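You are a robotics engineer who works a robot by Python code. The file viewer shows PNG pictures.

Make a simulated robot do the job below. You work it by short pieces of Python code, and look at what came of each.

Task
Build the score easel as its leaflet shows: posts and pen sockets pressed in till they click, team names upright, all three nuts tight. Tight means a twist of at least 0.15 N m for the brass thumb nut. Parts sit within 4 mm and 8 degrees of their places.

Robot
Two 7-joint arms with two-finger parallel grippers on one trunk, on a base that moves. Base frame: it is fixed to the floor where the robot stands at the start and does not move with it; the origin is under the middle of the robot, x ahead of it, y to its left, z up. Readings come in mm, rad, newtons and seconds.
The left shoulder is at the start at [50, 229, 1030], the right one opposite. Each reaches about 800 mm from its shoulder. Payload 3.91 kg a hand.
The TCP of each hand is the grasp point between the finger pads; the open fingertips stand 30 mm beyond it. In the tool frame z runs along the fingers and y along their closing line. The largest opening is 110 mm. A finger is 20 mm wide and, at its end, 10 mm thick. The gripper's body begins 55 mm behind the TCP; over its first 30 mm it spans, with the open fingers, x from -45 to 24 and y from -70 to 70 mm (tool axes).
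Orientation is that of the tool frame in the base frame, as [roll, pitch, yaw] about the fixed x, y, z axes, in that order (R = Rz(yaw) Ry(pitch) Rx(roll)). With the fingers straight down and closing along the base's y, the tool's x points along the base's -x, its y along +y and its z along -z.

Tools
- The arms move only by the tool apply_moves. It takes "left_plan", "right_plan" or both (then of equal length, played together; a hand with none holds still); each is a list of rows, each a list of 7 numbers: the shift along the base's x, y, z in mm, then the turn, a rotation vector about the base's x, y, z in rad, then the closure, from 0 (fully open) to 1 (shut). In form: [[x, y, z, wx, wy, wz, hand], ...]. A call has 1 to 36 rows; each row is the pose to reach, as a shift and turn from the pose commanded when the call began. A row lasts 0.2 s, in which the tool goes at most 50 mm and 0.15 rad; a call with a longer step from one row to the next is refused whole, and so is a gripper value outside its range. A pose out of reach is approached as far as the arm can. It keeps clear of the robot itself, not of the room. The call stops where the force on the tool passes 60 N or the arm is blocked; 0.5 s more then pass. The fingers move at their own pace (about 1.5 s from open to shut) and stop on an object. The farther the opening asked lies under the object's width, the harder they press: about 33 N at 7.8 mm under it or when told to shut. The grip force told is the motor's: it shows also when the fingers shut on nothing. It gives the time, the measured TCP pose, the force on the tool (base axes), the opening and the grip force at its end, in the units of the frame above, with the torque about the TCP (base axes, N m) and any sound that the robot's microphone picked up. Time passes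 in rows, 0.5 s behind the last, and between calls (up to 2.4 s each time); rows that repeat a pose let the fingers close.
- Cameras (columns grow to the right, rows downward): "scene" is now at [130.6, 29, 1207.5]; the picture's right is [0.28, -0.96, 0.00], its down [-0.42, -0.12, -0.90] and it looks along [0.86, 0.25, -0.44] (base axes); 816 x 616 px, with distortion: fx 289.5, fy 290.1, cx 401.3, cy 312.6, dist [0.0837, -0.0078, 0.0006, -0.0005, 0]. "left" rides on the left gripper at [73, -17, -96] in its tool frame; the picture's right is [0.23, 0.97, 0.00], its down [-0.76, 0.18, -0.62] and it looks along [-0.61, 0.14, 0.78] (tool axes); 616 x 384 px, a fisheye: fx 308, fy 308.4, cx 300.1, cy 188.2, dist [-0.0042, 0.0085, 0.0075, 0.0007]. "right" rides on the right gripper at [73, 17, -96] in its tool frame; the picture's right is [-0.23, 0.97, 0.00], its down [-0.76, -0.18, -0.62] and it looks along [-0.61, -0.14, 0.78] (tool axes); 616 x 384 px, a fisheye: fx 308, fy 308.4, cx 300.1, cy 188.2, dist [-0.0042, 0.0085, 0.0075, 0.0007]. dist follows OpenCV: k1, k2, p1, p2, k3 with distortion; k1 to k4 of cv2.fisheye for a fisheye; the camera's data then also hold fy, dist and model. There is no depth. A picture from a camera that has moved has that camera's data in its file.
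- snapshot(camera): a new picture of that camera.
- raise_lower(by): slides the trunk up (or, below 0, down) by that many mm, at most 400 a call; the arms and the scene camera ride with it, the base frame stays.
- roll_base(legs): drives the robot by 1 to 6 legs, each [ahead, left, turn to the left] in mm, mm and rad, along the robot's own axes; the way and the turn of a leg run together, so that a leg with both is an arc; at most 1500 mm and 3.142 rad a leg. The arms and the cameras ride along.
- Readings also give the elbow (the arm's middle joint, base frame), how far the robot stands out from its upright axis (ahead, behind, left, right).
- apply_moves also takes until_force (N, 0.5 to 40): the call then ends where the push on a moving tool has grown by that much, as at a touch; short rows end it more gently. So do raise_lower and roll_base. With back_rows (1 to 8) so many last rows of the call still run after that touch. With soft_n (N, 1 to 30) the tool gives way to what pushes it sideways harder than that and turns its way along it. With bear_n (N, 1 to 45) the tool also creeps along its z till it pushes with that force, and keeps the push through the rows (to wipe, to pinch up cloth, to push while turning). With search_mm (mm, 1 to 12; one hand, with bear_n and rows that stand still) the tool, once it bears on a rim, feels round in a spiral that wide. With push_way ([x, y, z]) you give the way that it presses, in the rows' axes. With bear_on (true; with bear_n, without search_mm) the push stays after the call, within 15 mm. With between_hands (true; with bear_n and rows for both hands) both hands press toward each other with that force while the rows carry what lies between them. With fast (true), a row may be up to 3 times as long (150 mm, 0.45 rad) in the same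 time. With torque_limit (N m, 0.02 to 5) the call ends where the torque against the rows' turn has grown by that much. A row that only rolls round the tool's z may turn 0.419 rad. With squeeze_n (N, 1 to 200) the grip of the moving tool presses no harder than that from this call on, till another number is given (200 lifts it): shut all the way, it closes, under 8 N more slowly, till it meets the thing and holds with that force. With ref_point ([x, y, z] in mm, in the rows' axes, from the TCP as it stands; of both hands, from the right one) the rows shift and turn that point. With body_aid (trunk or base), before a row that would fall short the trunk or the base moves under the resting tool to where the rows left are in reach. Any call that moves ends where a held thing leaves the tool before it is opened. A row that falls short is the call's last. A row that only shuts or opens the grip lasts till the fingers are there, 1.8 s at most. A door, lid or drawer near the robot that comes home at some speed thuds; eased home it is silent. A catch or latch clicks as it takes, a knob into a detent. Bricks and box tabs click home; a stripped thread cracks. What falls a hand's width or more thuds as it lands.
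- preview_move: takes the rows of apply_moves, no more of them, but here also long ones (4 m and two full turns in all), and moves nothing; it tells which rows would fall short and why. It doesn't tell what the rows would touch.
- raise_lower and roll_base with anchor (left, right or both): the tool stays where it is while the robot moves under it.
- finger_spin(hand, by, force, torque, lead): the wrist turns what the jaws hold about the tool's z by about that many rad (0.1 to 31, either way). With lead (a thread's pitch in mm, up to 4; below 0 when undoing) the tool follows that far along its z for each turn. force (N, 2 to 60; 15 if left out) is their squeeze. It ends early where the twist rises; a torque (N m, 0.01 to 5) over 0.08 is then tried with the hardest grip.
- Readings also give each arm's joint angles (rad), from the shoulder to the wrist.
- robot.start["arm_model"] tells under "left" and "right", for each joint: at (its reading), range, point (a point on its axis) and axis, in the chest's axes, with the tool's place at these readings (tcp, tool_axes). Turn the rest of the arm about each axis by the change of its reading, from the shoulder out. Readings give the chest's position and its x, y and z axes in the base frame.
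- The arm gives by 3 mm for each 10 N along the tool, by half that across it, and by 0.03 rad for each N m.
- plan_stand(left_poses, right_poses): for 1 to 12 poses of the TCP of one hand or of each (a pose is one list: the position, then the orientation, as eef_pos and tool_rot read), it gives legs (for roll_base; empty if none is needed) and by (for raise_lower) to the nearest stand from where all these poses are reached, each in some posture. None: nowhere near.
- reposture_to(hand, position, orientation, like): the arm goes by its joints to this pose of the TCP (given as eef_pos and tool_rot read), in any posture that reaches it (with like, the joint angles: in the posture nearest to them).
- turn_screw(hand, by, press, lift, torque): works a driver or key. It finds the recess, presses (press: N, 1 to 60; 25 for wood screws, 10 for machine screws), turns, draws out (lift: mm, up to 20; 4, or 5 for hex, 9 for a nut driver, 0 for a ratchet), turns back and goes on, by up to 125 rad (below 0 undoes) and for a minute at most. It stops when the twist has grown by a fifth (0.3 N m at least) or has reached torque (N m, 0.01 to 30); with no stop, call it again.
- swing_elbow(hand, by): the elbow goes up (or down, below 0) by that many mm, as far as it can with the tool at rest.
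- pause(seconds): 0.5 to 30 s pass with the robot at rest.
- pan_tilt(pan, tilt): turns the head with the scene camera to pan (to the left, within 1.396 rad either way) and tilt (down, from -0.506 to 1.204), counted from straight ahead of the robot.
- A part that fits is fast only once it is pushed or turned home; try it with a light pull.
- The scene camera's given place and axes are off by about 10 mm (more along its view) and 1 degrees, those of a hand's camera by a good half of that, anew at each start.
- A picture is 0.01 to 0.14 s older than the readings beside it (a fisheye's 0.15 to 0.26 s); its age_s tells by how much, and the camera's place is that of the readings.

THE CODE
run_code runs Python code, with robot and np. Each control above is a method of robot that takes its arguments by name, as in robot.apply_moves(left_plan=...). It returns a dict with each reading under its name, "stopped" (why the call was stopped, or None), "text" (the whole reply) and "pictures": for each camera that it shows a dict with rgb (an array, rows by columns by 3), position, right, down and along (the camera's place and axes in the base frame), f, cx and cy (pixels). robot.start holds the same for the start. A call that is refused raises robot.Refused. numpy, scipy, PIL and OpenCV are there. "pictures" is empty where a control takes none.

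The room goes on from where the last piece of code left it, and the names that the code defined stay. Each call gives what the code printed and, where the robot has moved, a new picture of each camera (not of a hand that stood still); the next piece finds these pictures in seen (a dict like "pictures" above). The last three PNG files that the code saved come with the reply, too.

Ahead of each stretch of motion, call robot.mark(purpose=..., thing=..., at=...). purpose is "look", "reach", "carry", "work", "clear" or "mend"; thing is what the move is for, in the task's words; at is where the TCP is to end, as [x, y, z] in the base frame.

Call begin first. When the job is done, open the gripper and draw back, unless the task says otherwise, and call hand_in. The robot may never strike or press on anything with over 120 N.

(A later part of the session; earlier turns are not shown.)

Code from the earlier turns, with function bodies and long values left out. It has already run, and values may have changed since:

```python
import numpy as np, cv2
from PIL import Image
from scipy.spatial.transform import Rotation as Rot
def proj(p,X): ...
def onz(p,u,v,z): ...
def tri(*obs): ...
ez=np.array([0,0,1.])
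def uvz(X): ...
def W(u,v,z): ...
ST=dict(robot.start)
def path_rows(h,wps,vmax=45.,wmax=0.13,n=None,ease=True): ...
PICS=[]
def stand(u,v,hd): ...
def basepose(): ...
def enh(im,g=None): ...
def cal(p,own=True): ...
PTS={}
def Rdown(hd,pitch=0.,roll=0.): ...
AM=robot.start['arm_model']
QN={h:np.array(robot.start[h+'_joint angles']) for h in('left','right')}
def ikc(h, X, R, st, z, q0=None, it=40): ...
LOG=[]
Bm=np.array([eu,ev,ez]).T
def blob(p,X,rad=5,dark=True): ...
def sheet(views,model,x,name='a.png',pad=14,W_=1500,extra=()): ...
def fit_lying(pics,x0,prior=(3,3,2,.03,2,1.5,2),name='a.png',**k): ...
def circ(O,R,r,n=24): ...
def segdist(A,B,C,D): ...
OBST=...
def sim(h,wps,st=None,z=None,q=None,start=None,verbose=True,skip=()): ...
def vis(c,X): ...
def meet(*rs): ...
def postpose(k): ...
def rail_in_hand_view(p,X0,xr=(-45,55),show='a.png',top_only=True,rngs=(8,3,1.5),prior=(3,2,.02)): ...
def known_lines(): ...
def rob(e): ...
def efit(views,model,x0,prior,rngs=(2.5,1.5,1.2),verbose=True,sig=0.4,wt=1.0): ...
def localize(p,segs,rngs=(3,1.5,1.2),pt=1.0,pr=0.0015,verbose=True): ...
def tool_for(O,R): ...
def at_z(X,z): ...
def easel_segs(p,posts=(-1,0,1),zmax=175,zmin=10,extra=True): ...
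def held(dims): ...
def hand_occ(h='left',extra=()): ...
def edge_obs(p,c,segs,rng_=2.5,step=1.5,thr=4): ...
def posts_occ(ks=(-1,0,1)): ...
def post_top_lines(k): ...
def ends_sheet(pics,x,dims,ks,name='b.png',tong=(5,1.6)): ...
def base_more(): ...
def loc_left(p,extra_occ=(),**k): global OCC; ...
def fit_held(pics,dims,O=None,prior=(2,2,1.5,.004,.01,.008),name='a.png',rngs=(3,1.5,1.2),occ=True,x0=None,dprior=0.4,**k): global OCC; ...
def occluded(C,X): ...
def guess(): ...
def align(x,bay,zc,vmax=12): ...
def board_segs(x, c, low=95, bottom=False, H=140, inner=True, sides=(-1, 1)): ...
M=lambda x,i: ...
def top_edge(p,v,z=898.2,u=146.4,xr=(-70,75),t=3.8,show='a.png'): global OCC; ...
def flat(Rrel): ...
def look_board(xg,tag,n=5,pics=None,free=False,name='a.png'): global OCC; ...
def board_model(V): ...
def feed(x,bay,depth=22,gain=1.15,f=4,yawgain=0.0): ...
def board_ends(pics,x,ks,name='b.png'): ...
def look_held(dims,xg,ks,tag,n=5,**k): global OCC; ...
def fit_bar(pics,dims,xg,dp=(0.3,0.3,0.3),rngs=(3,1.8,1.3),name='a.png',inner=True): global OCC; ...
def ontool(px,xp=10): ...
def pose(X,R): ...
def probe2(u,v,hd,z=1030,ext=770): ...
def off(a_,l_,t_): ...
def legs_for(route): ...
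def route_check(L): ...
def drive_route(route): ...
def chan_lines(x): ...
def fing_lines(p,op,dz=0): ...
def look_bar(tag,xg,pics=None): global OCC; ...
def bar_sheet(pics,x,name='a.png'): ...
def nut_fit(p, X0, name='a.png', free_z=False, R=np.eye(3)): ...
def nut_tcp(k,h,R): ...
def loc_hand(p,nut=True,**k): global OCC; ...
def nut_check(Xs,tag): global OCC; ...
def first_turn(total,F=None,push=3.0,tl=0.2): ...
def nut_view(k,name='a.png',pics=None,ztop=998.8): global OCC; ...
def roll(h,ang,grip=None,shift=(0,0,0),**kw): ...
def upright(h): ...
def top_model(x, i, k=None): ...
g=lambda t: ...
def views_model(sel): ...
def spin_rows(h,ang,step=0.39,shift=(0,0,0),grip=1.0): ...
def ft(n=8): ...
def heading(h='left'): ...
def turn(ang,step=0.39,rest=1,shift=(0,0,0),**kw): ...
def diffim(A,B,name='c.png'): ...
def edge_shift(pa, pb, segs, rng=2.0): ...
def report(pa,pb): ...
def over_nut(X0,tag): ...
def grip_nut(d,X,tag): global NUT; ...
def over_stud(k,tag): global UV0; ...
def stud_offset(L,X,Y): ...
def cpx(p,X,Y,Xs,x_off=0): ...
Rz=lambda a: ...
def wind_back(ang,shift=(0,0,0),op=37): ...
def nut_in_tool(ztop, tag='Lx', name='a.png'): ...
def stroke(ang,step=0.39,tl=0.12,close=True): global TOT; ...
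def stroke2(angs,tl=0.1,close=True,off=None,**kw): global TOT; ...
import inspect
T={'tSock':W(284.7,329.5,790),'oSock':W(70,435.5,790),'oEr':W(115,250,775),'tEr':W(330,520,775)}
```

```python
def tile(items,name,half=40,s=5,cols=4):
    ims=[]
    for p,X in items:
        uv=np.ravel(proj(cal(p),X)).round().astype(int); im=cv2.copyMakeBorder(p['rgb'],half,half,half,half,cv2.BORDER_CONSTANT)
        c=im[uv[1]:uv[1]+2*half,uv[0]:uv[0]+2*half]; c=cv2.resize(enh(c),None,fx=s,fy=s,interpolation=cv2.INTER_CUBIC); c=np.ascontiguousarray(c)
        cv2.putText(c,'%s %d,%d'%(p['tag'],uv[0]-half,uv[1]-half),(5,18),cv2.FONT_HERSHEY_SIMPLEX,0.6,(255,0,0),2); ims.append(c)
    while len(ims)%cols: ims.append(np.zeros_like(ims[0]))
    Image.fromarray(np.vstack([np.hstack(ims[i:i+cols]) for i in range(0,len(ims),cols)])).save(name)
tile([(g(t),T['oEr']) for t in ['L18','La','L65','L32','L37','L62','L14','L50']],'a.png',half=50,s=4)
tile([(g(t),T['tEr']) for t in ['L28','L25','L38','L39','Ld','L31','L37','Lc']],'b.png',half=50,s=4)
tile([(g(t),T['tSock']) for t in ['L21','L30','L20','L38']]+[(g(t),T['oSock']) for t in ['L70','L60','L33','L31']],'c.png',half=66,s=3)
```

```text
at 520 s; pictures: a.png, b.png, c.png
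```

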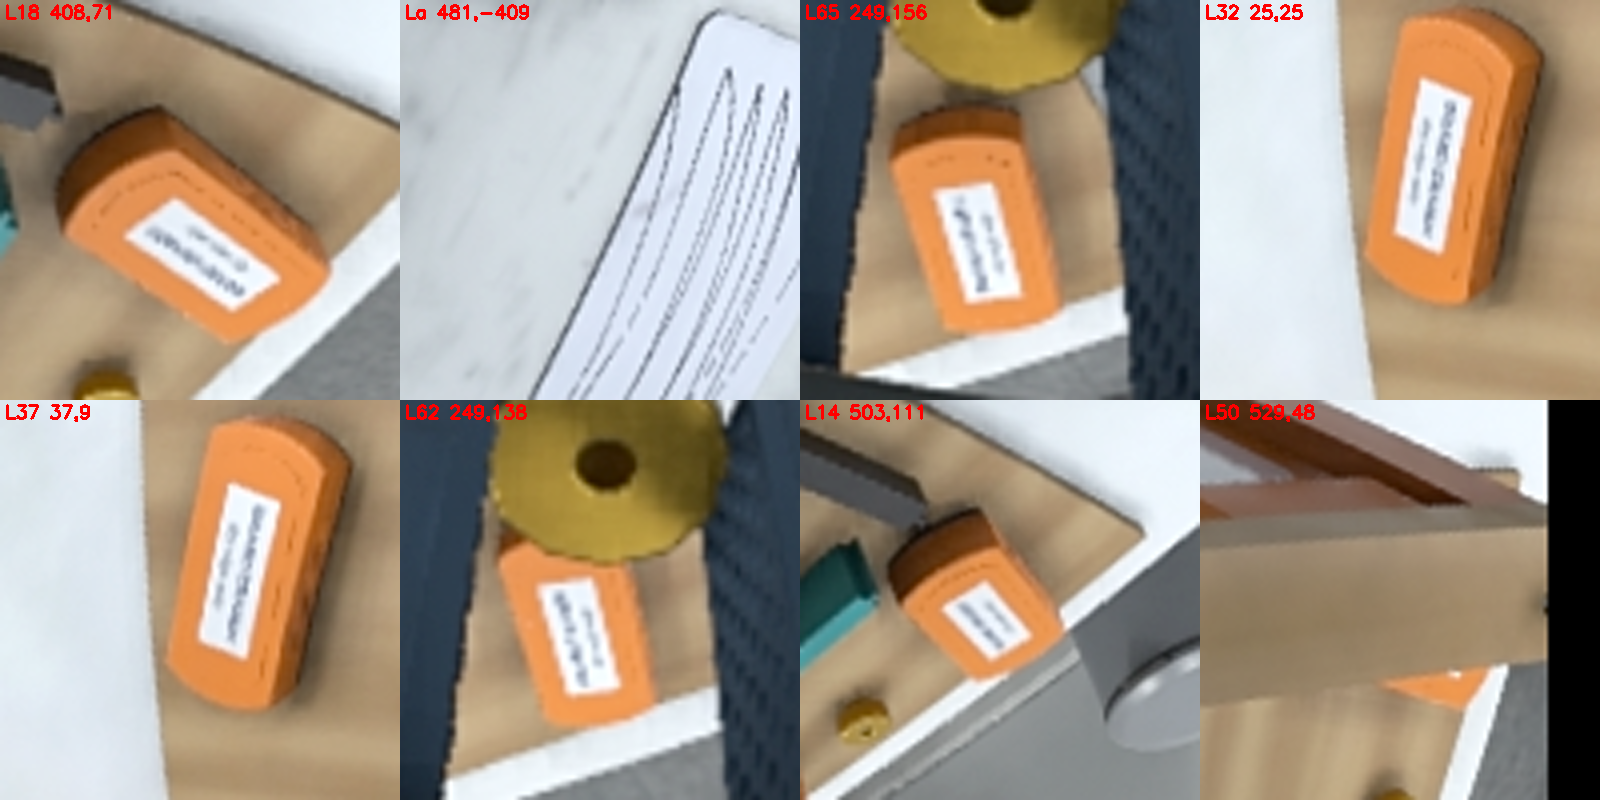

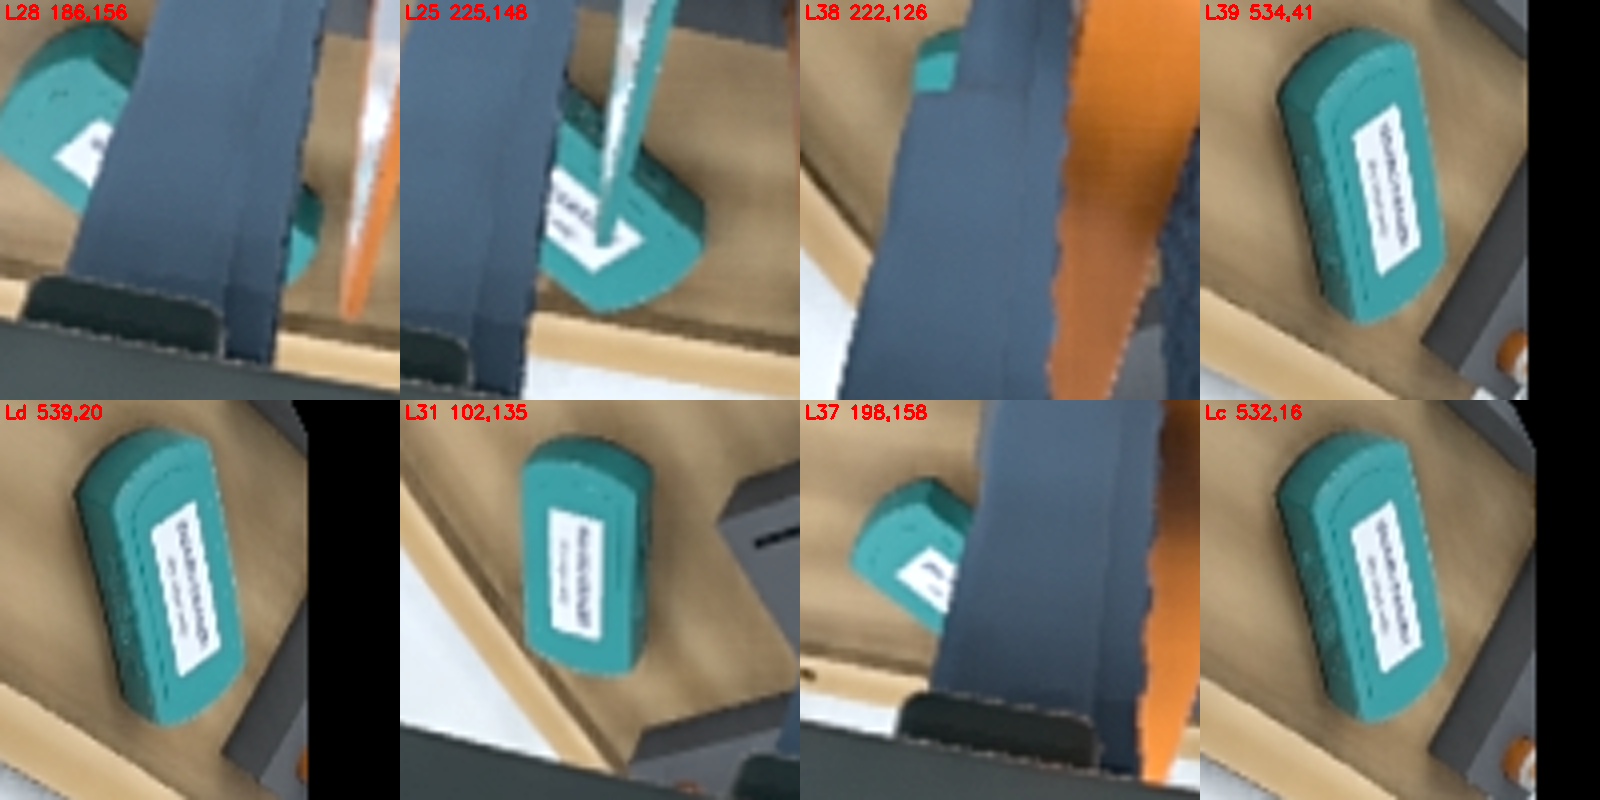

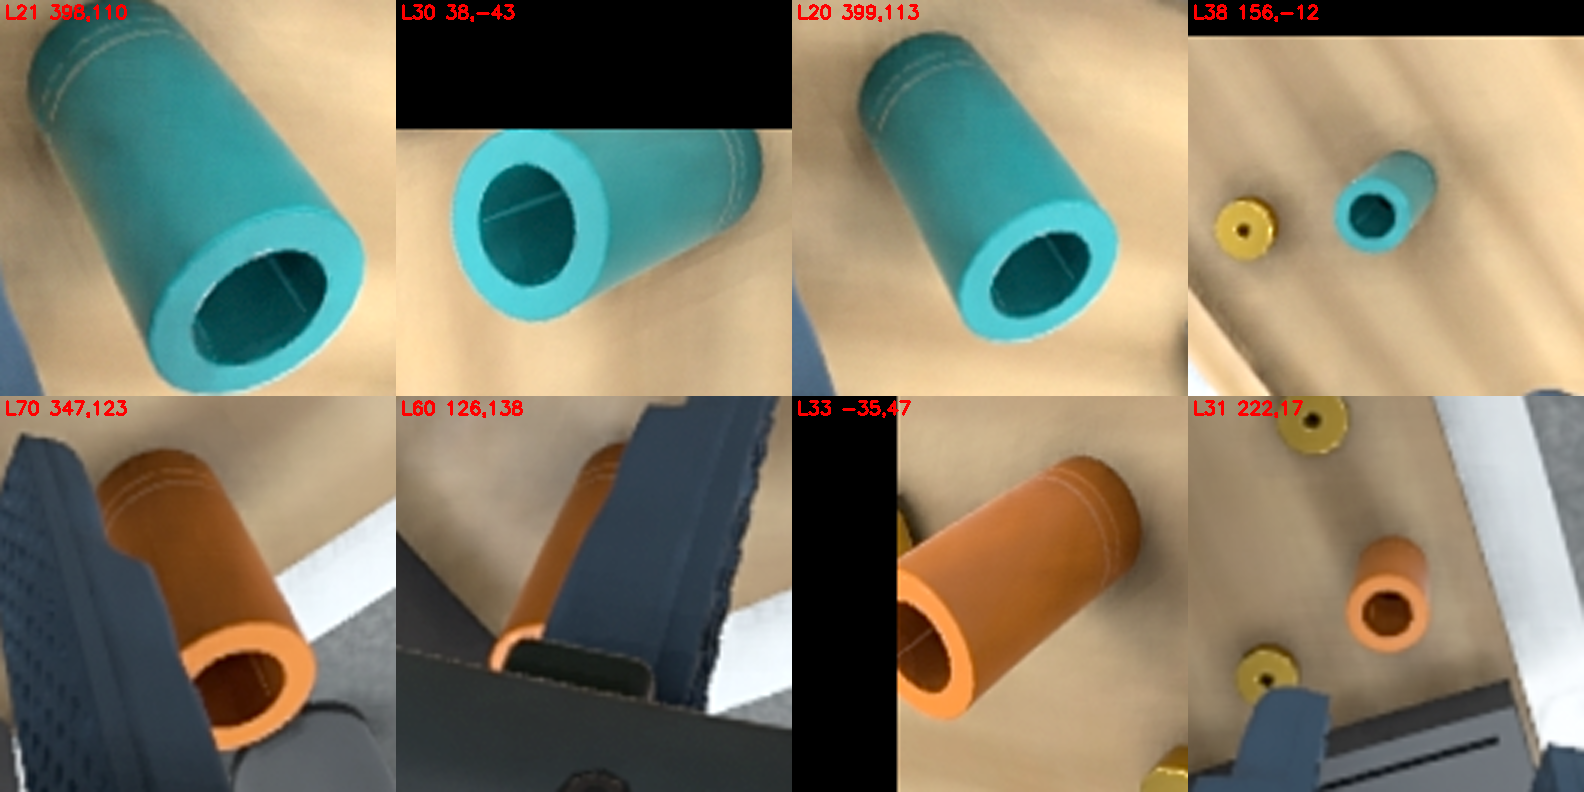

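```python
def cyl_segs(c,top,ax,ro,ri,h,n=20,bottom=True,side=(0.03,0.97)):
    """top: centre of the top face, ax: unit up axis"""
    ax=ax/np.linalg.norm(ax); d=c['position']-top; e1=d-ax*(d@ax); D=np.linalg.norm(e1); e1/=D; e2=np.cross(ax,e1); R=np.c_[e1,e2,ax]
    S=[]
    for r_ in (ro,ri):
        if r_: C=circ(top,R,r_,n); S+=[[a,b] for a,b in zip(C[:-1],C[1:])]
    al=np.arccos(min(ro/D,1))
    if side:
        for s in(1,-1):
            p=top+ro*(np.cos(al)*e1+s*np.sin(al)*e2); z=np.linspace(side[0],side[1],5)*h; S+=[[p-ax*a,p-ax*b] for a,b in zip(z[:-1],z[1:])]
    if bottom:
        A=np.linspace(-al,al,9); C=[top-ax*h+ro*(np.cos(a)*e1+np.sin(a)*e2) for a in A]; S+=[[a,b] for a,b in zip(C[:-1],C[1:])]
    return S
def fit_sock(pics,x0,prior=(3,3,3,1,1,2),name='a.png',rngs=(5,3,1.5)):
    V=[(p,cal(p)) for p in pics]
    M=lambda x,i:cyl_segs(V[i][1],W(*x[:3]),ez,x[3],x[4],x[5])
    x=efit(V,M,x0,prior,rngs=rngs); sheet(V,M,x,name); return x
OCC=[]
XT=fit_sock([g(t) for t in ['L21','L20','L30','L38','L18']],[284.7,329.5,812.3,13,8,56.5])
XO=fit_sock([g(t) for t in ['L33','L31','L32','L38']],[70,435.5,812.3,XT[3],XT[4],XT[5]],prior=(3,3,2,.3,.3,1),name='b.png')
```

```text
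efit n [225, 267, 216, 112, 0] med|e| 0.41 x [284.2528, 329.3727, 811.1724, 14.8056, 9.3103, 55.6743] sd [0.059, 0.06, 0.073, 0.026, 0.047, 0.147]
efit n [188, 111, 115, 115] med|e| 0.22 x [68.9703, 435.4509, 811.9961, 14.777, 9.1544, 55.9205] sd [0.06, 0.07, 0.082, 0.045, 0.07, 0.172]
at 520 s; pictures: b.png
```

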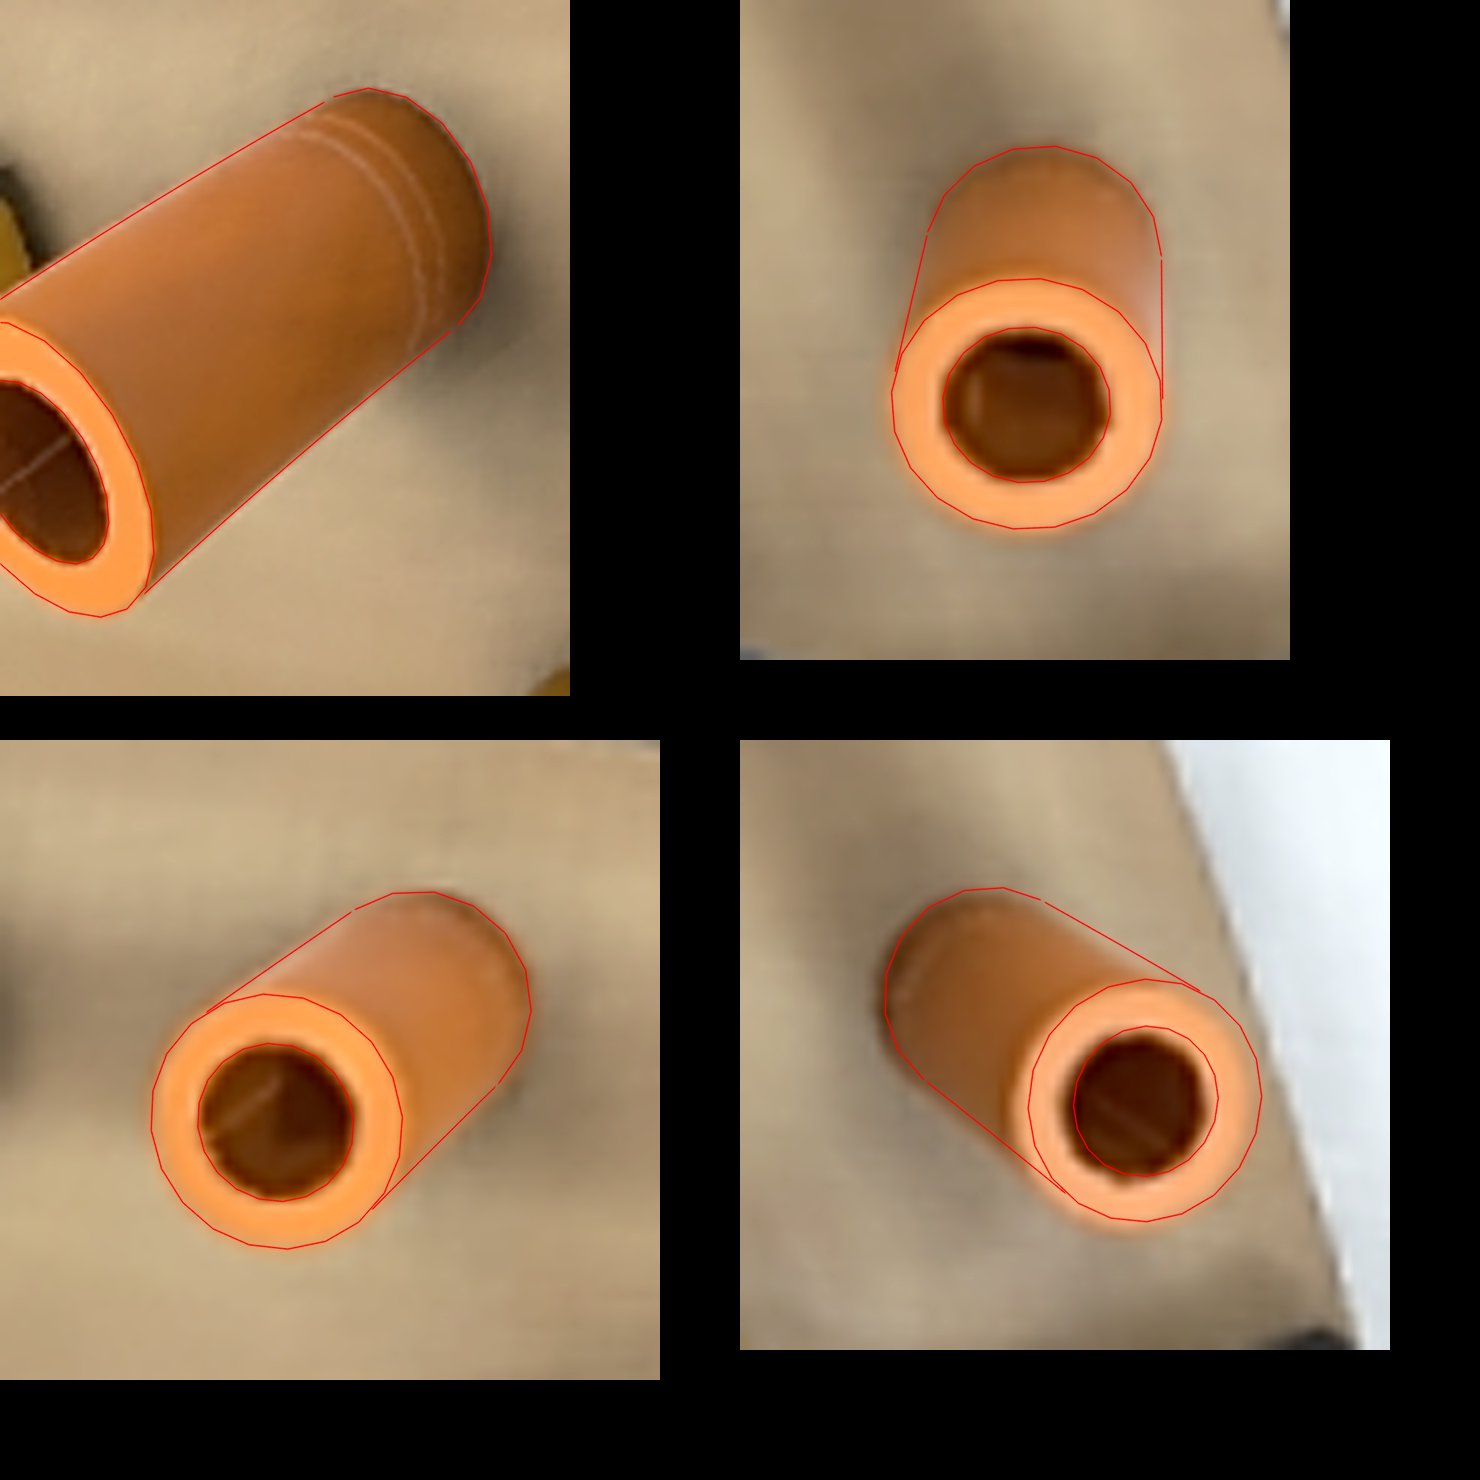

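```python
def tp(o,off,pt,s=4): return (o[0]+(pt[0]-off[0]+0.5)/s-0.5, o[1]+(pt[1]-off[1]+0.5)/s-0.5)
for tag,o,off,pts in [('L18',(408,71),(0,0),[(127,237),(175,198),(278,277),(236,316)]),('L32',(25,25),(1200,0),[(1421,78),(1472,95),(1441,255),(1393,241)]),('L65',(249,156),(800,0),[(935,186),(993,182),(1020,298),(966,303)]),
                      ('L39',(534,41),(1200,0),[(1353,135),(1395,103),(1420,250),(1380,277)]),('L31',(102,135),(400,400),[(549,509),(604,520),(600,641),(550,635)])]:
    c=cal(g(tag))
    for z in (780,790):
        P=np.array([uvz(onz(c,*tp(o,off,q),z)) for q in pts]); print(tag,z,P[:,:2].mean(0).round(1),P[:,:2].round().tolist())
```

```text
L18 780 [101.1 267.6] [[133.0, 270.0], [128.0, 248.0], [71.0, 265.0], [73.0, 288.0]]
L18 790 [110.2 259.3] [[141.0, 261.0], [136.0, 241.0], [81.0, 256.0], [83.0, 279.0]]
L32 780 [100.5 267.8] [[68.0, 266.0], [73.0, 287.0], [132.0, 270.0], [129.0, 248.0]]
L32 790 [ 96.6 275.4] [[65.0, 273.0], [70.0, 294.0], [127.0, 278.0], [124.0, 256.0]]
L65 780 [102.9 266.4] [[137.0, 267.0], [129.0, 247.0], [70.0, 265.0], [76.0, 286.0]]
L65 790 [111.4 261.8] [[144.0, 262.0], [137.0, 243.0], [79.0, 261.0], [86.0, 281.0]]
L39 780 [330.5 504.7] [[322.0, 473.0], [304.0, 485.0], [340.0, 537.0], [357.0, 523.0]]
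L39 790 [331.2 492. ] [[323.0, 462.0], [306.0, 473.0], [340.0, 523.0], [356.0, 510.0]]
L31 780 [330.1 504.1] [[321.0, 473.0], [301.0, 485.0], [338.0, 534.0], [359.0, 524.0]]
L31 790 [321.3 499.2] [[313.0, 469.0], [293.0, 481.0], [329.0, 528.0], [350.0, 519.0]]
at 520 s; pictures: none, as the robot has not moved
```

```python
def er_segs(O,R,Wd,Ls,Le,lab=(30.5,11.5),label=True):
    # O: centre of the top face. Wd: half width, Ls: half length of the straight sides, Le: half length overall
    P=lambda a,b,c=0:O+R@np.array([a,b,c]); S=[]
    for s in(1,-1):
        xs=np.linspace(-Ls,Ls,5); S+=[[P(a,s*Wd),P(b,s*Wd)] for a,b in zip(xs[:-1],xs[1:])]
        ys=np.linspace(-Wd,Wd,7); f=lambda y:s*(Le-(Le-Ls)*(y/Wd)**2); S+=[[P(f(a),a),P(f(b),b)] for a,b in zip(ys[:-1],ys[1:])]
    if label:
        a,b=lab; C=[P(-a,-b),P(a,-b),P(a,b),P(-a,b),P(-a,-b)]; S+=[[p,q] for p,q in zip(C[:-1],C[1:])]
    return S
Rz_=lambda a:Bm@Rot.from_euler('z',a).as_matrix()
def fit_er(pics,x0,prior=(3,3,3,.05,2,2,2,1.5,1.5),name='a.png',rngs=(3,2,1.5)):
    V=[(p,cal(p)) for p in pics]; M=lambda x,i:er_segs(W(*x[:3]),Rz_(x[3]),x[4],x[5],x[6],(x[7],x[8]))
    x=efit(V,M,x0,prior,rngs=rngs); sheet(V,M,x,name); return x
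EO=fit_er([g(t) for t in ['L18','L32','L37','L65']],[101.2,267.6,780,np.radians(-17),22,43,51,30.5,11.5])
ET=fit_er([g(t) for t in ['L39','L31','Ld','Lc']],[330.3,504.4,780,np.radians(55),*EO[4:]],name='b.png')
print(np.degrees(EO[3]),np.degrees(ET[3]))
```

```text
efit n [163, 182, 182, 144] med|e| 0.42 x [101.1446, 267.9045, 777.442, -0.2744, 24.2599, 45.3121, 52.8461, 30.1439, 11.1278] sd [0.112, 0.083, 0.111, 0.003, 0.104, 0.337, 0.21, 0.205, 0.133]
efit n [165, 143, 168, 168] med|e| 0.24 x [329.7544, 503.5947, 779.2034, 0.9477, 24.2897, 45.6519, 52.665, 29.8785, 11.1797] sd [0.096, 0.178, 0.135, 0.003, 0.093, 0.346, 0.211, 0.284, 0.12]
-15.721494386649615 54.301419106302035
at 520 s; pictures: a.png, b.png
```

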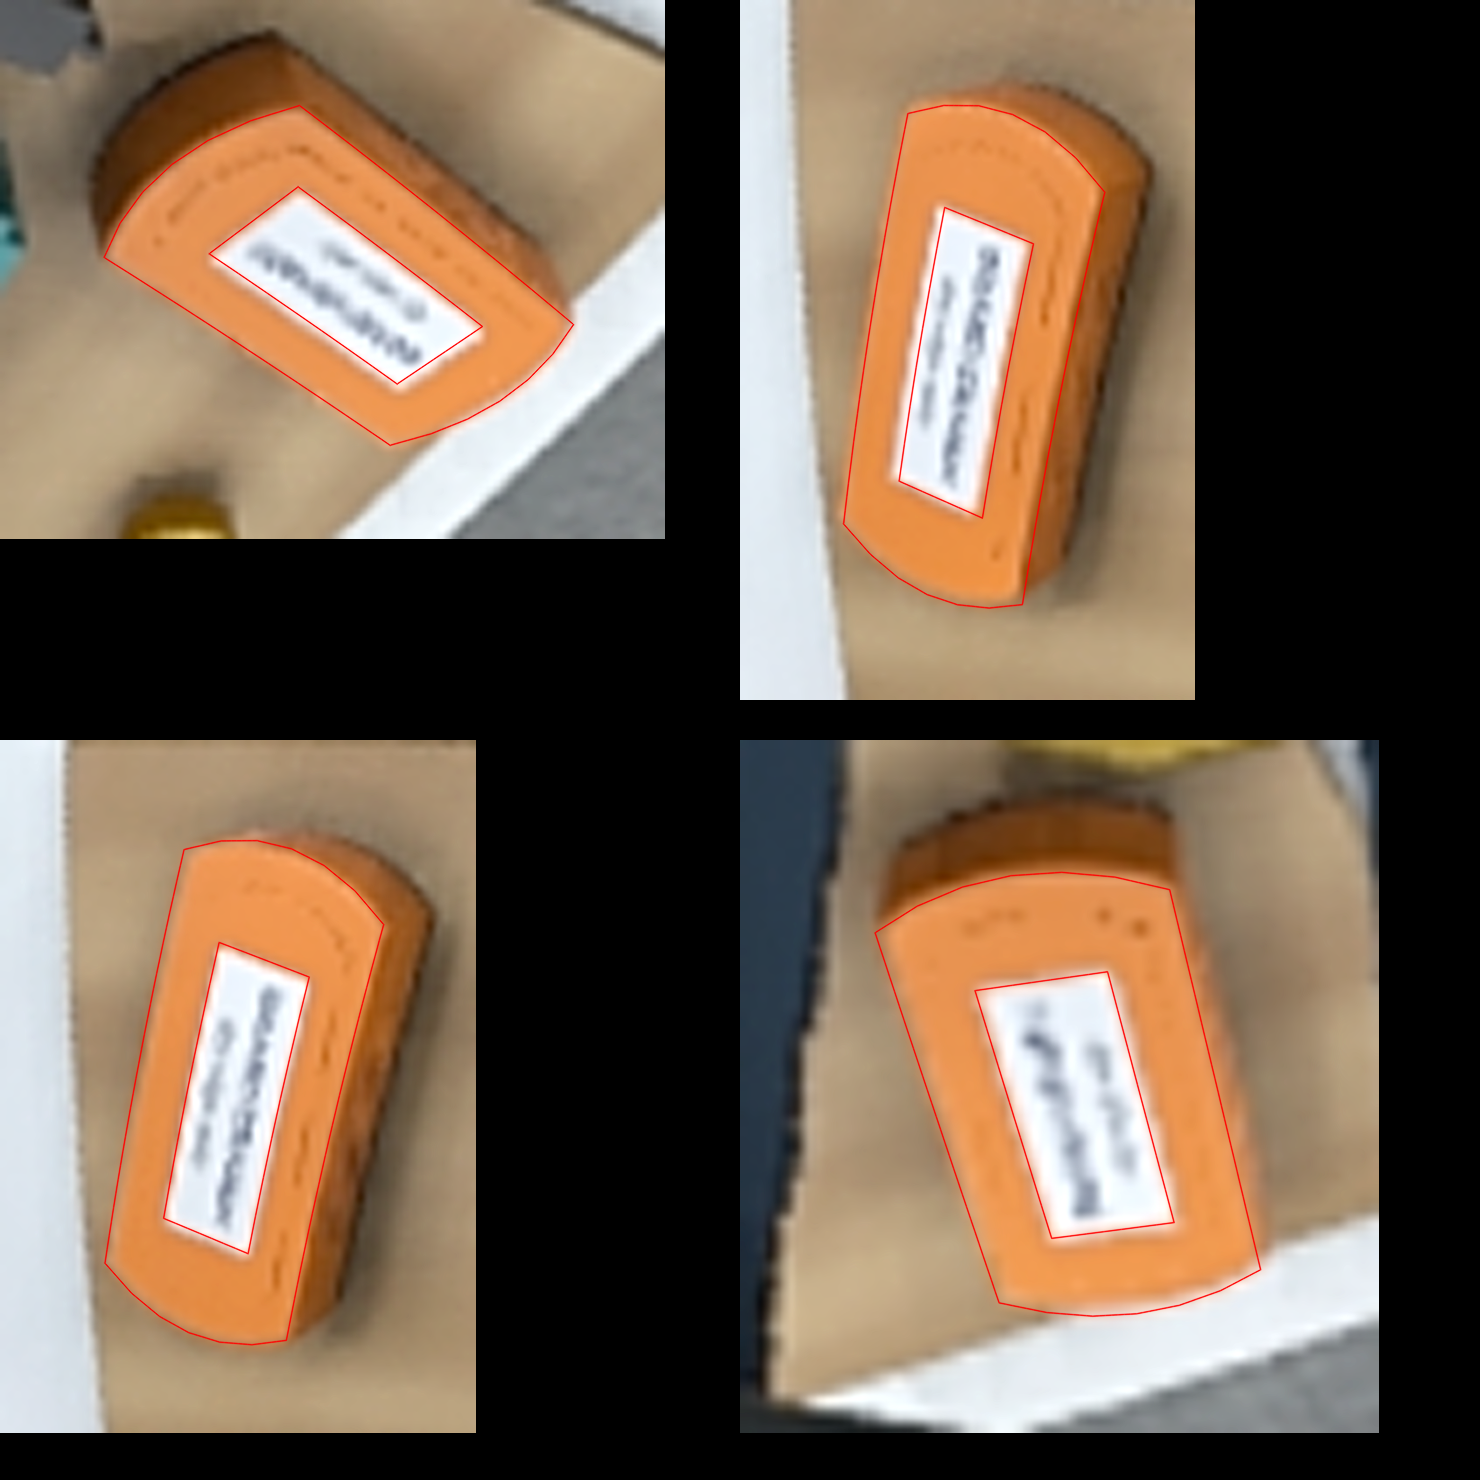

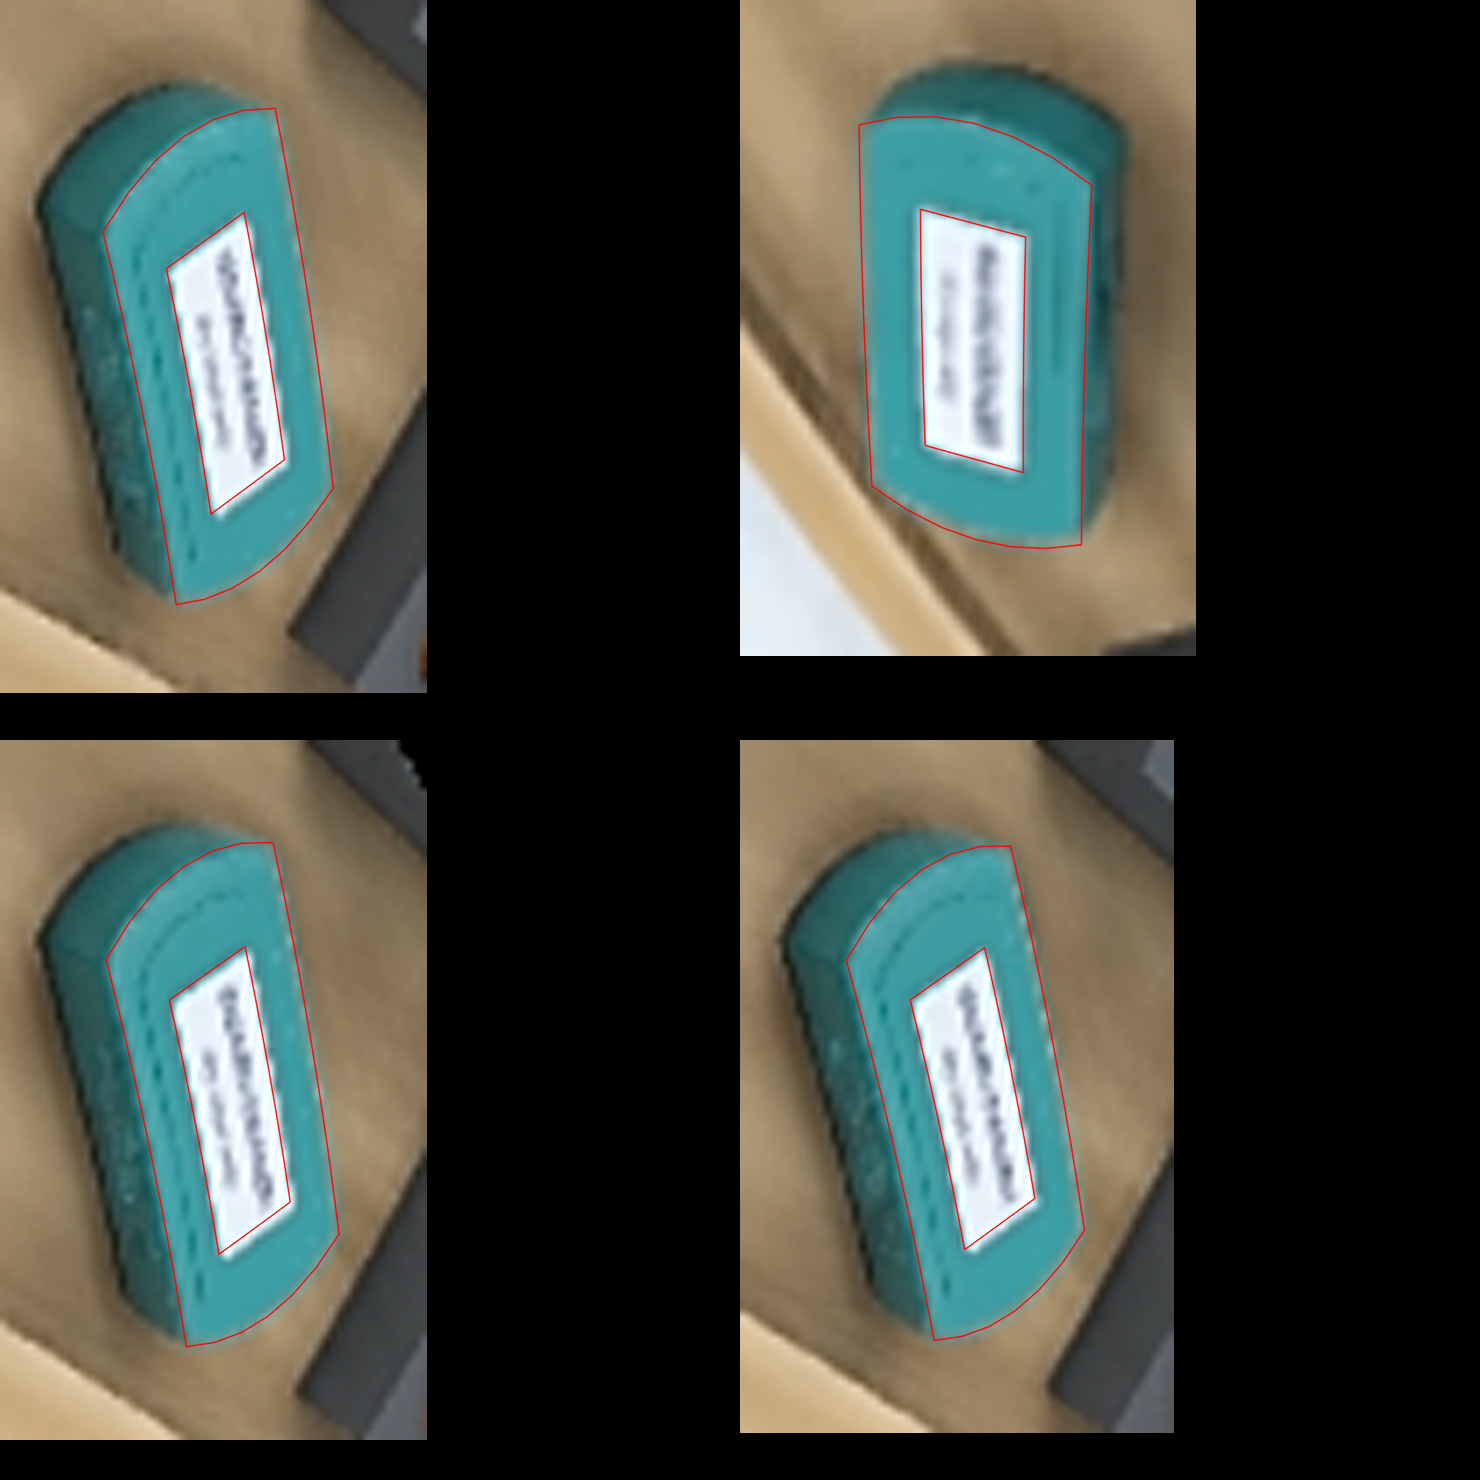

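```python
print(ST['trunk travel left (down, up)'],ST['stands out'],basepose(),QN)
OBST['nutR']=(W(741.5,146,990),W(741.5,146,992),14)
for k in ('postL','postM','postR'): OBST[k]=(OBST[k][0],at_z(OBST[k][1],974),13)
def clear(h,p,R,P,skip=()):
    cm=p+R@[81.5,-19 if h=='left' else 19,-107]
    links={'upper':(P[1],P[3],62),'fore':(P[3],P[5],45),'wrist':(P[5],p-R[:,2]*110,44),'cam':(cm,cm+1e-3,19)}
    return min((round(segdist(A,B,C,D)-rr-ro),ln,on) for ln,(A,B,rr) in links.items() for on,(C,D,ro) in OBST.items() if on not in skip)
def ev_(X,R,s,z,skip=('tsock','osock','tpen','open')):
    r=ikc('left',X,R,stand(*s),z,it=15)
    if r is None: return None
    return round(r[0],2),r[1],clear('left',X,R,r[3],skip),r[2].round(2)
import time; t0=time.time()
C_=(382.5,-276.1,53.5)
for nm,X,hds in [('tSock',W(284.3,329.4,800),(60,90)),('oSock',W(69,435.5,800),(90,110)),('pegL',W(326,77,812),(45,60,90)),('pegR',W(742,78,812),(20,45,70,90))]:
    for z in (1080,1140):
        for hd in hds:
            print(nm,z,hd,[ (p,(lambda e:e and e[:3])(ev_(X,Rdown(hd,p),C_,z))) for p in (0,15,30)])
print(time.time()-t0)
```

```text
[-361.0, 142.0] [653.0, 295.0, 295.0, 587.0] (803.5, -515.6, 0.672) {'left': array([ 2.07,  1.28, -1.57,  1.75,  1.81, -2.01,  0.53]), 'right': array([ 1.91,  0.25, -1.38,  1.53, -1.24,  1.85, -1.78])}
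tSock 1080 60 [(0, (np.float64(0.68), 6, (93, 'cam', 'postL'))), (15, (np.float64(0.67), 4, (84, 'cam', 'postL'))), (30, (np.float64(0.52), 4, (70, 'fore', 'bar')))]
tSock 1080 90 [(0, (np.float64(0.69), 6, (76, 'cam', 'postL'))), (15, (np.float64(0.65), 4, (51, 'cam', 'postL'))), (30, (np.float64(0.49), 4, (35, 'cam', 'postL')))]
tSock 1140 60 [(0, (np.float64(0.81), 6, (93, 'cam', 'postL'))), (15, (np.float64(0.75), 4, (84, 'cam', 'postL'))), (30, (np.float64(0.62), 4, (70, 'fore', 'bar')))]
tSock 1140 90 [(0, (np.float64(0.8), 6, (76, 'cam', 'postL'))), (15, (np.float64(0.73), 4, (51, 'cam', 'postL'))), (30, (np.float64(0.59), 4, (35, 'cam', 'postL')))]
oSock 1080 90 [(0, (np.float64(0.69), 6, (155, 'upper', 'bar'))), (15, (np.float64(0.97), 6, (177, 'upper', 'bar'))), (30, (np.float64(0.9), 2, (187, 'upper', 'bar')))]
oSock 1080 110 [(0, (np.float64(0.68), 6, (155, 'upper', 'bar'))), (15, (np.float64(0.91), 6, (174, 'upper', 'bar'))), (30, (np.float64(0.96), 2, (183, 'upper', 'bar')))]
oSock 1140 90 [(0, (np.float64(0.76), 4, (167, 'upper', 'bar'))), (15, (np.float64(1.1), 6, (194, 'upper', 'bar'))), (30, (np.float64(1.01), 2, (207, 'upper', 'bar')))]
oSock 1140 110 [(0, (np.float64(0.76), 4, (167, 'upper', 'bar'))), (15, (np.float64(1.05), 6, (191, 'upper', 'bar'))), (30, (np.float64(1.08), 2, (201, 'upper', 'bar')))]
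pegL 1080 45 [(0, (np.float64(-0.04), 4, (6, 'fore', 'bar'))), (15, (np.float64(-0.17), 4, (31, 'wrist', 'postL'))), (30, (np.float64(-0.25), 4, (55, 'wrist', 'postL')))]
pegL 1080 60 [(0, (np.float64(-0.04), 4, (6, 'fore', 'bar'))), (15, (np.float64(-0.18), 4, (34, 'wrist', 'postL'))), (30, (np.float64(-0.27), 4, (60, 'wrist', 'postL')))]
pegL 1080 90 [(0, (np.float64(-0.04), 4, (6, 'fore', 'bar'))), (15, (np.float64(-0.16), 4, (37, 'wrist', 'postL'))), (30, (np.float64(-0.22), 4, (45, 'fore', 'bar')))]
pegL 1140 45 [(0, (np.float64(0.06), 4, (7, 'fore', 'bar'))), (15, (np.float64(-0.05), 4, (31, 'wrist', 'postL'))), (30, (np.float64(-0.1), 4, (55, 'wrist', 'postL')))]
pegL 1140 60 [(0, (np.float64(0.06), 4, (7, 'fore', 'bar'))), (15, (np.float64(-0.06), 4, (34, 'wrist', 'postL'))), (30, (np.float64(-0.11), 4, (60, 'wrist', 'postL')))]
pegL 1140 90 [(0, (np.float64(0.06), 4, (7, 'fore', 'bar'))), (15, (np.float64(-0.04), 4, (37, 'wrist', 'postL'))), (30, (np.float64(-0.07), 4, (54, 'fore', 'bar')))]
pegR 1080 20 [(0, (np.float64(0.32), 2, (-11, 'upper', 'bar'))), (15, (np.float64(0.47), 2, (-31, 'upper', 'bar'))), (30, (np.float64(0.58), 2, (-54, 'upper', 'bar')))]
pegR 1080 45 [(0, (np.float64(0.31), 2, (-9, 'upper', 'bar'))), (15, (np.float64(0.41), 2, (-24, 'upper', 'bar'))), (30, (np.float64(0.46), 2, (-38, 'upper', 'bar')))]
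pegR 1080 70 [(0, (np.float64(0.32), 2, (-13, 'upper', 'bar'))), (15, (np.float64(0.34), 2, (-17, 'upper', 'bar'))), (30, (np.float64(0.32), 2, (-19, 'upper', 'bar')))]
pegR 1080 90 [(0, (np.float64(0.32), 2, (-12, 'upper', 'bar'))), (15, (np.float64(0.27), 2, (-5, 'upper', 'bar'))), (30, (np.float64(0.21), 2, (-4, 'upper', 'bar')))]
pegR 1140 20 [(0, (np.float64(0.29), 2, (8, 'fore', 'bar'))), (15, (np.float64(0.45), 2, (-17, 'upper', 'bar'))), (30, (np.float64(0.56), 2, (-40, 'upper', 'bar')))]
pegR 1140 45 [(0, (np.float64(0.29), 2, (6, 'upper', 'bar'))), (15, (np.float64(0.39), 2, (-10, 'upper', 'bar'))), (30, (np.float64(0.45), 2, (-38, 'upper', 'bar')))]
pegR 1140 70 [(0, (np.float64(0.29), 2, (7, 'upper', 'bar'))), (15, (np.float64(0.32), 2, (-2, 'upper', 'bar'))), (30, (np.float64(0.31), 2, (-13, 'upper', 'bar')))]
pegR 1140 90 [(0, (np.float64(0.29), 2, (7, 'upper', 'bar'))), (15, (np.float64(0.25), 2, (7, 'upper', 'bar'))), (30, (np.float64(0.19), 2, (10, 'upper', 'bar')))]
1.7744848728179932
at 520 s; pictures: none, as the robot has not moved
```

```python
TG={'tSock':(W(284.3,329.4,800),[(70,15)]),'oSock':(W(69,435.5,800),[(100,15)]),'pegL':(W(326,77,812),[(80,15)]),'pegR':(W(742,78,812),[(70,15),(90,15)]),
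    'penL':(W(326,77,940),[(80,20)]),'penR':(W(742,78,890),[(70,20),(90,20)]),
    'oEr':(W(101,268,793),[(164,0),(-16,0)]),'tEr':(W(330,503.6,793),[(54,0)]),'recL':(W(444,77.3,808),[(0,0),(180,0)]),'recR':(W(624,78,808),[(0,0),(180,0)]),
    'tPen':(W(300,624,875),[(90,20)]),'oPen':(W(350,625,875),[(90,20)])}
def sc(e): return None if e is None else (float(e[0]),e[2][0])
def best(nm,s,z):
    X,os=TG[nm]; es=[ev_(X,Rdown(*o),s,z) for o in os]; es=[e for e in es if e]
    return max(es,key=lambda e:min(e[0]*100,e[2][0])) if es else None
res=[]
t0=time.time()
for hd in (54,70):
  for su in (260,320,380,440,500):
    for sv in (-100,-150,-200,-250):
        a=np.radians(hd); s=(su-50*np.cos(a)+229*np.sin(a),sv-50*np.sin(a)-229*np.cos(a),hd)
        for z in (1140,):
            row={nm:sc(best(nm,s,z)) for nm in ['tSock','oSock','pegL','pegR','recL','recR','oEr','tEr']}
            print(hd,su,sv,np.round(s).astype(int).tolist(),' '.join('%s:%s'%(k,'--' if v is None else '%.2f/%d'%v) for k,v in row.items()))
print(time.time()-t0)
```

```text
54 260 -100 [416, -275, 54] tSock:0.73/68 oSock:1.05/176 pegL:-0.09/37 pegR:0.35/6 recL:-0.06/8 recR:-0.07/8 oEr:0.80/154 tEr:--
54 260 -150 [416, -325, 54] tSock:0.95/68 oSock:0.65/157 pegL:0.04/37 pegR:0.40/26 recL:0.02/8 recR:-0.00/8 oEr:0.91/154 tEr:--
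54 260 -200 [416, -375, 54] tSock:1.00/63 oSock:-- pegL:0.18/37 pegR:0.42/38 recL:0.51/8 recR:0.72/8 oEr:0.91/154 tEr:--
54 260 -250 [416, -425, 54] tSock:0.96/47 oSock:-- pegL:0.34/37 pegR:0.40/38 recL:0.67/8 recR:0.72/8 oEr:0.84/166 tEr:--
54 320 -100 [476, -275, 54] tSock:0.74/68 oSock:0.87/139 pegL:-0.12/37 pegR:0.52/16 recL:0.03/8 recR:-0.11/8 oEr:0.75/154 tEr:--
54 320 -150 [476, -325, 54] tSock:0.96/65 oSock:0.24/80 pegL:0.01/37 pegR:0.58/28 recL:0.25/8 recR:-0.03/8 oEr:0.87/154 tEr:--
54 320 -200 [476, -375, 54] tSock:1.04/53 oSock:-- pegL:0.16/37 pegR:0.62/38 recL:0.40/8 recR:0.72/7 oEr:0.93/154 tEr:--
54 320 -250 [476, -425, 54] tSock:0.94/36 oSock:-- pegL:0.32/37 pegR:0.64/38 recL:0.57/8 recR:0.75/8 oEr:0.70/144 tEr:--
54 380 -100 [536, -275, 54] tSock:0.80/67 oSock:0.57/86 pegL:-0.08/37 pegR:0.59/13 recL:0.03/7 recR:-0.09/8 oEr:0.73/154 tEr:--
54 380 -150 [536, -325, 54] tSock:1.02/55 oSock:-- pegL:0.04/37 pegR:0.64/27 recL:0.18/8 recR:-0.02/8 oEr:0.87/154 tEr:--
54 380 -200 [536, -375, 54] tSock:1.08/41 oSock:-- pegL:0.18/37 pegR:0.66/38 recL:0.33/8 recR:0.65/8 oEr:0.86/139 tEr:--
54 380 -250 [536, -425, 54] tSock:0.86/21 oSock:-- pegL:0.34/37 pegR:0.69/38 recL:0.51/8 recR:0.74/8 oEr:0.28/94 tEr:--
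54 440 -100 [596, -275, 54] tSock:0.81/57 oSock:-- pegL:0.01/37 pegR:0.49/7 recL:0.00/8 recR:-0.06/8 oEr:0.74/141 tEr:--
54 440 -150 [596, -325, 54] tSock:0.94/44 oSock:-- pegL:0.12/37 pegR:0.58/22 recL:0.15/8 recR:0.02/8 oEr:0.70/125 tEr:--
54 440 -200 [596, -375, 54] tSock:1.09/25 oSock:-- pegL:0.25/37 pegR:0.66/37 recL:0.31/8 recR:0.51/8 oEr:0.50/95 tEr:--
54 440 -250 [596, -425, 54] tSock:0.72/3 oSock:-- pegL:0.41/37 pegR:0.69/38 recL:0.49/8 recR:0.68/8 oEr:-- tEr:--
54 500 -100 [656, -275, 54] tSock:0.78/46 oSock:-- pegL:0.14/37 pegR:0.30/4 recL:0.03/8 recR:0.03/8 oEr:0.34/80 tEr:--
54 500 -150 [656, -325, 54] tSock:0.91/32 oSock:-- pegL:0.24/37 pegR:0.40/18 recL:0.17/8 recR:0.10/8 oEr:-0.01/53 tEr:--
54 500 -200 [656, -375, 54] tSock:0.93/5 oSock:-- pegL:0.37/37 pegR:0.51/35 recL:0.33/8 recR:0.40/8 oEr:-- tEr:--
54 500 -250 [656, -425, 54] tSock:0.44/-19 oSock:-- pegL:0.51/37 pegR:0.65/38 recL:0.50/8 recR:0.58/8 oEr:-- tEr:--
70 260 -100 [458, -225, 70] tSock:0.73/68 oSock:1.00/173 pegL:-0.09/37 pegR:0.10/-25 recL:-0.05/8 recR:-0.07/8 oEr:0.80/154 tEr:--
70 260 -150 [458, -275, 70] tSock:0.95/68 oSock:0.65/156 pegL:0.04/37 pegR:0.14/10 recL:0.01/8 recR:-0.00/8 oEr:0.85/154 tEr:--
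70 260 -200 [458, -325, 70] tSock:0.96/62 oSock:-- pegL:0.18/37 pegR:0.22/37 recL:0.51/8 recR:0.57/8 oEr:0.82/154 tEr:--
70 260 -250 [458, -375, 70] tSock:0.95/46 oSock:-- pegL:0.34/37 pegR:0.21/37 recL:0.67/8 recR:0.56/8 oEr:0.80/154 tEr:--
70 320 -100 [518, -225, 70] tSock:0.74/68 oSock:0.87/136 pegL:-0.12/37 pegR:0.28/-10 recL:0.03/8 recR:-0.10/8 oEr:0.93/178 tEr:--
70 320 -150 [518, -275, 70] tSock:0.96/63 oSock:0.24/81 pegL:0.01/37 pegR:0.33/-2 recL:0.25/8 recR:-0.03/8 oEr:0.88/154 tEr:--
70 320 -200 [518, -325, 70] tSock:0.99/51 oSock:-- pegL:0.16/37 pegR:0.37/27 recL:0.40/8 recR:0.07/8 oEr:0.83/154 tEr:--
70 320 -250 [518, -375, 70] tSock:0.94/34 oSock:-- pegL:0.32/37 pegR:0.38/38 recL:0.57/8 recR:0.71/8 oEr:0.70/144 tEr:--
70 380 -100 [578, -225, 70] tSock:0.80/60 oSock:0.57/85 pegL:-0.08/37 pegR:0.43/3 recL:0.03/8 recR:-0.09/8 oEr:0.94/154 tEr:--
70 380 -150 [578, -275, 70] tSock:1.02/50 oSock:-- pegL:0.04/37 pegR:0.50/12 recL:0.18/8 recR:-0.01/8 oEr:0.89/154 tEr:--
70 380 -200 [578, -325, 70] tSock:1.01/38 oSock:-- pegL:0.18/37 pegR:0.54/31 recL:0.33/8 recR:0.65/8 oEr:0.82/139 tEr:--
70 380 -250 [578, -375, 70] tSock:0.86/19 oSock:-- pegL:0.34/37 pegR:0.57/38 recL:0.51/8 recR:0.73/8 oEr:0.28/94 tEr:--
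70 440 -100 [638, -225, 70] tSock:0.89/46 oSock:-- pegL:0.01/37 pegR:0.49/5 recL:0.00/8 recR:-0.07/8 oEr:0.96/140 tEr:--
70 440 -150 [638, -275, 70] tSock:1.06/35 oSock:-- pegL:0.12/37 pegR:0.58/20 recL:0.15/8 recR:0.01/8 oEr:0.86/125 tEr:--
70 440 -200 [638, -325, 70] tSock:1.02/21 oSock:-- pegL:0.25/37 pegR:0.64/33 recL:0.31/8 recR:0.51/8 oEr:0.50/94 tEr:--
70 440 -250 [638, -375, 70] tSock:0.72/1 oSock:-- pegL:0.41/37 pegR:0.66/38 recL:0.49/8 recR:0.68/8 oEr:-- tEr:--
70 500 -100 [698, -225, 70] tSock:1.01/33 oSock:-- pegL:0.14/37 pegR:0.30/4 recL:0.03/8 recR:0.03/8 oEr:0.88/103 tEr:--
70 500 -150 [698, -275, 70] tSock:1.08/18 oSock:-- pegL:0.24/37 pegR:0.40/17 recL:0.17/8 recR:0.10/8 oEr:0.50/72 tEr:--
70 500 -200 [698, -325, 70] tSock:0.93/3 oSock:-- pegL:0.37/37 pegR:0.51/34 recL:0.33/8 recR:0.40/8 oEr:-- tEr:--
70 500 -250 [698, -375, 70] tSock:0.44/-20 oSock:-- pegL:0.51/37 pegR:0.65/38 recL:0.50/8 recR:0.57/8 oEr:-- tEr:--
16.403714418411255
at 520 s; pictures: none, as the robot has not moved
```

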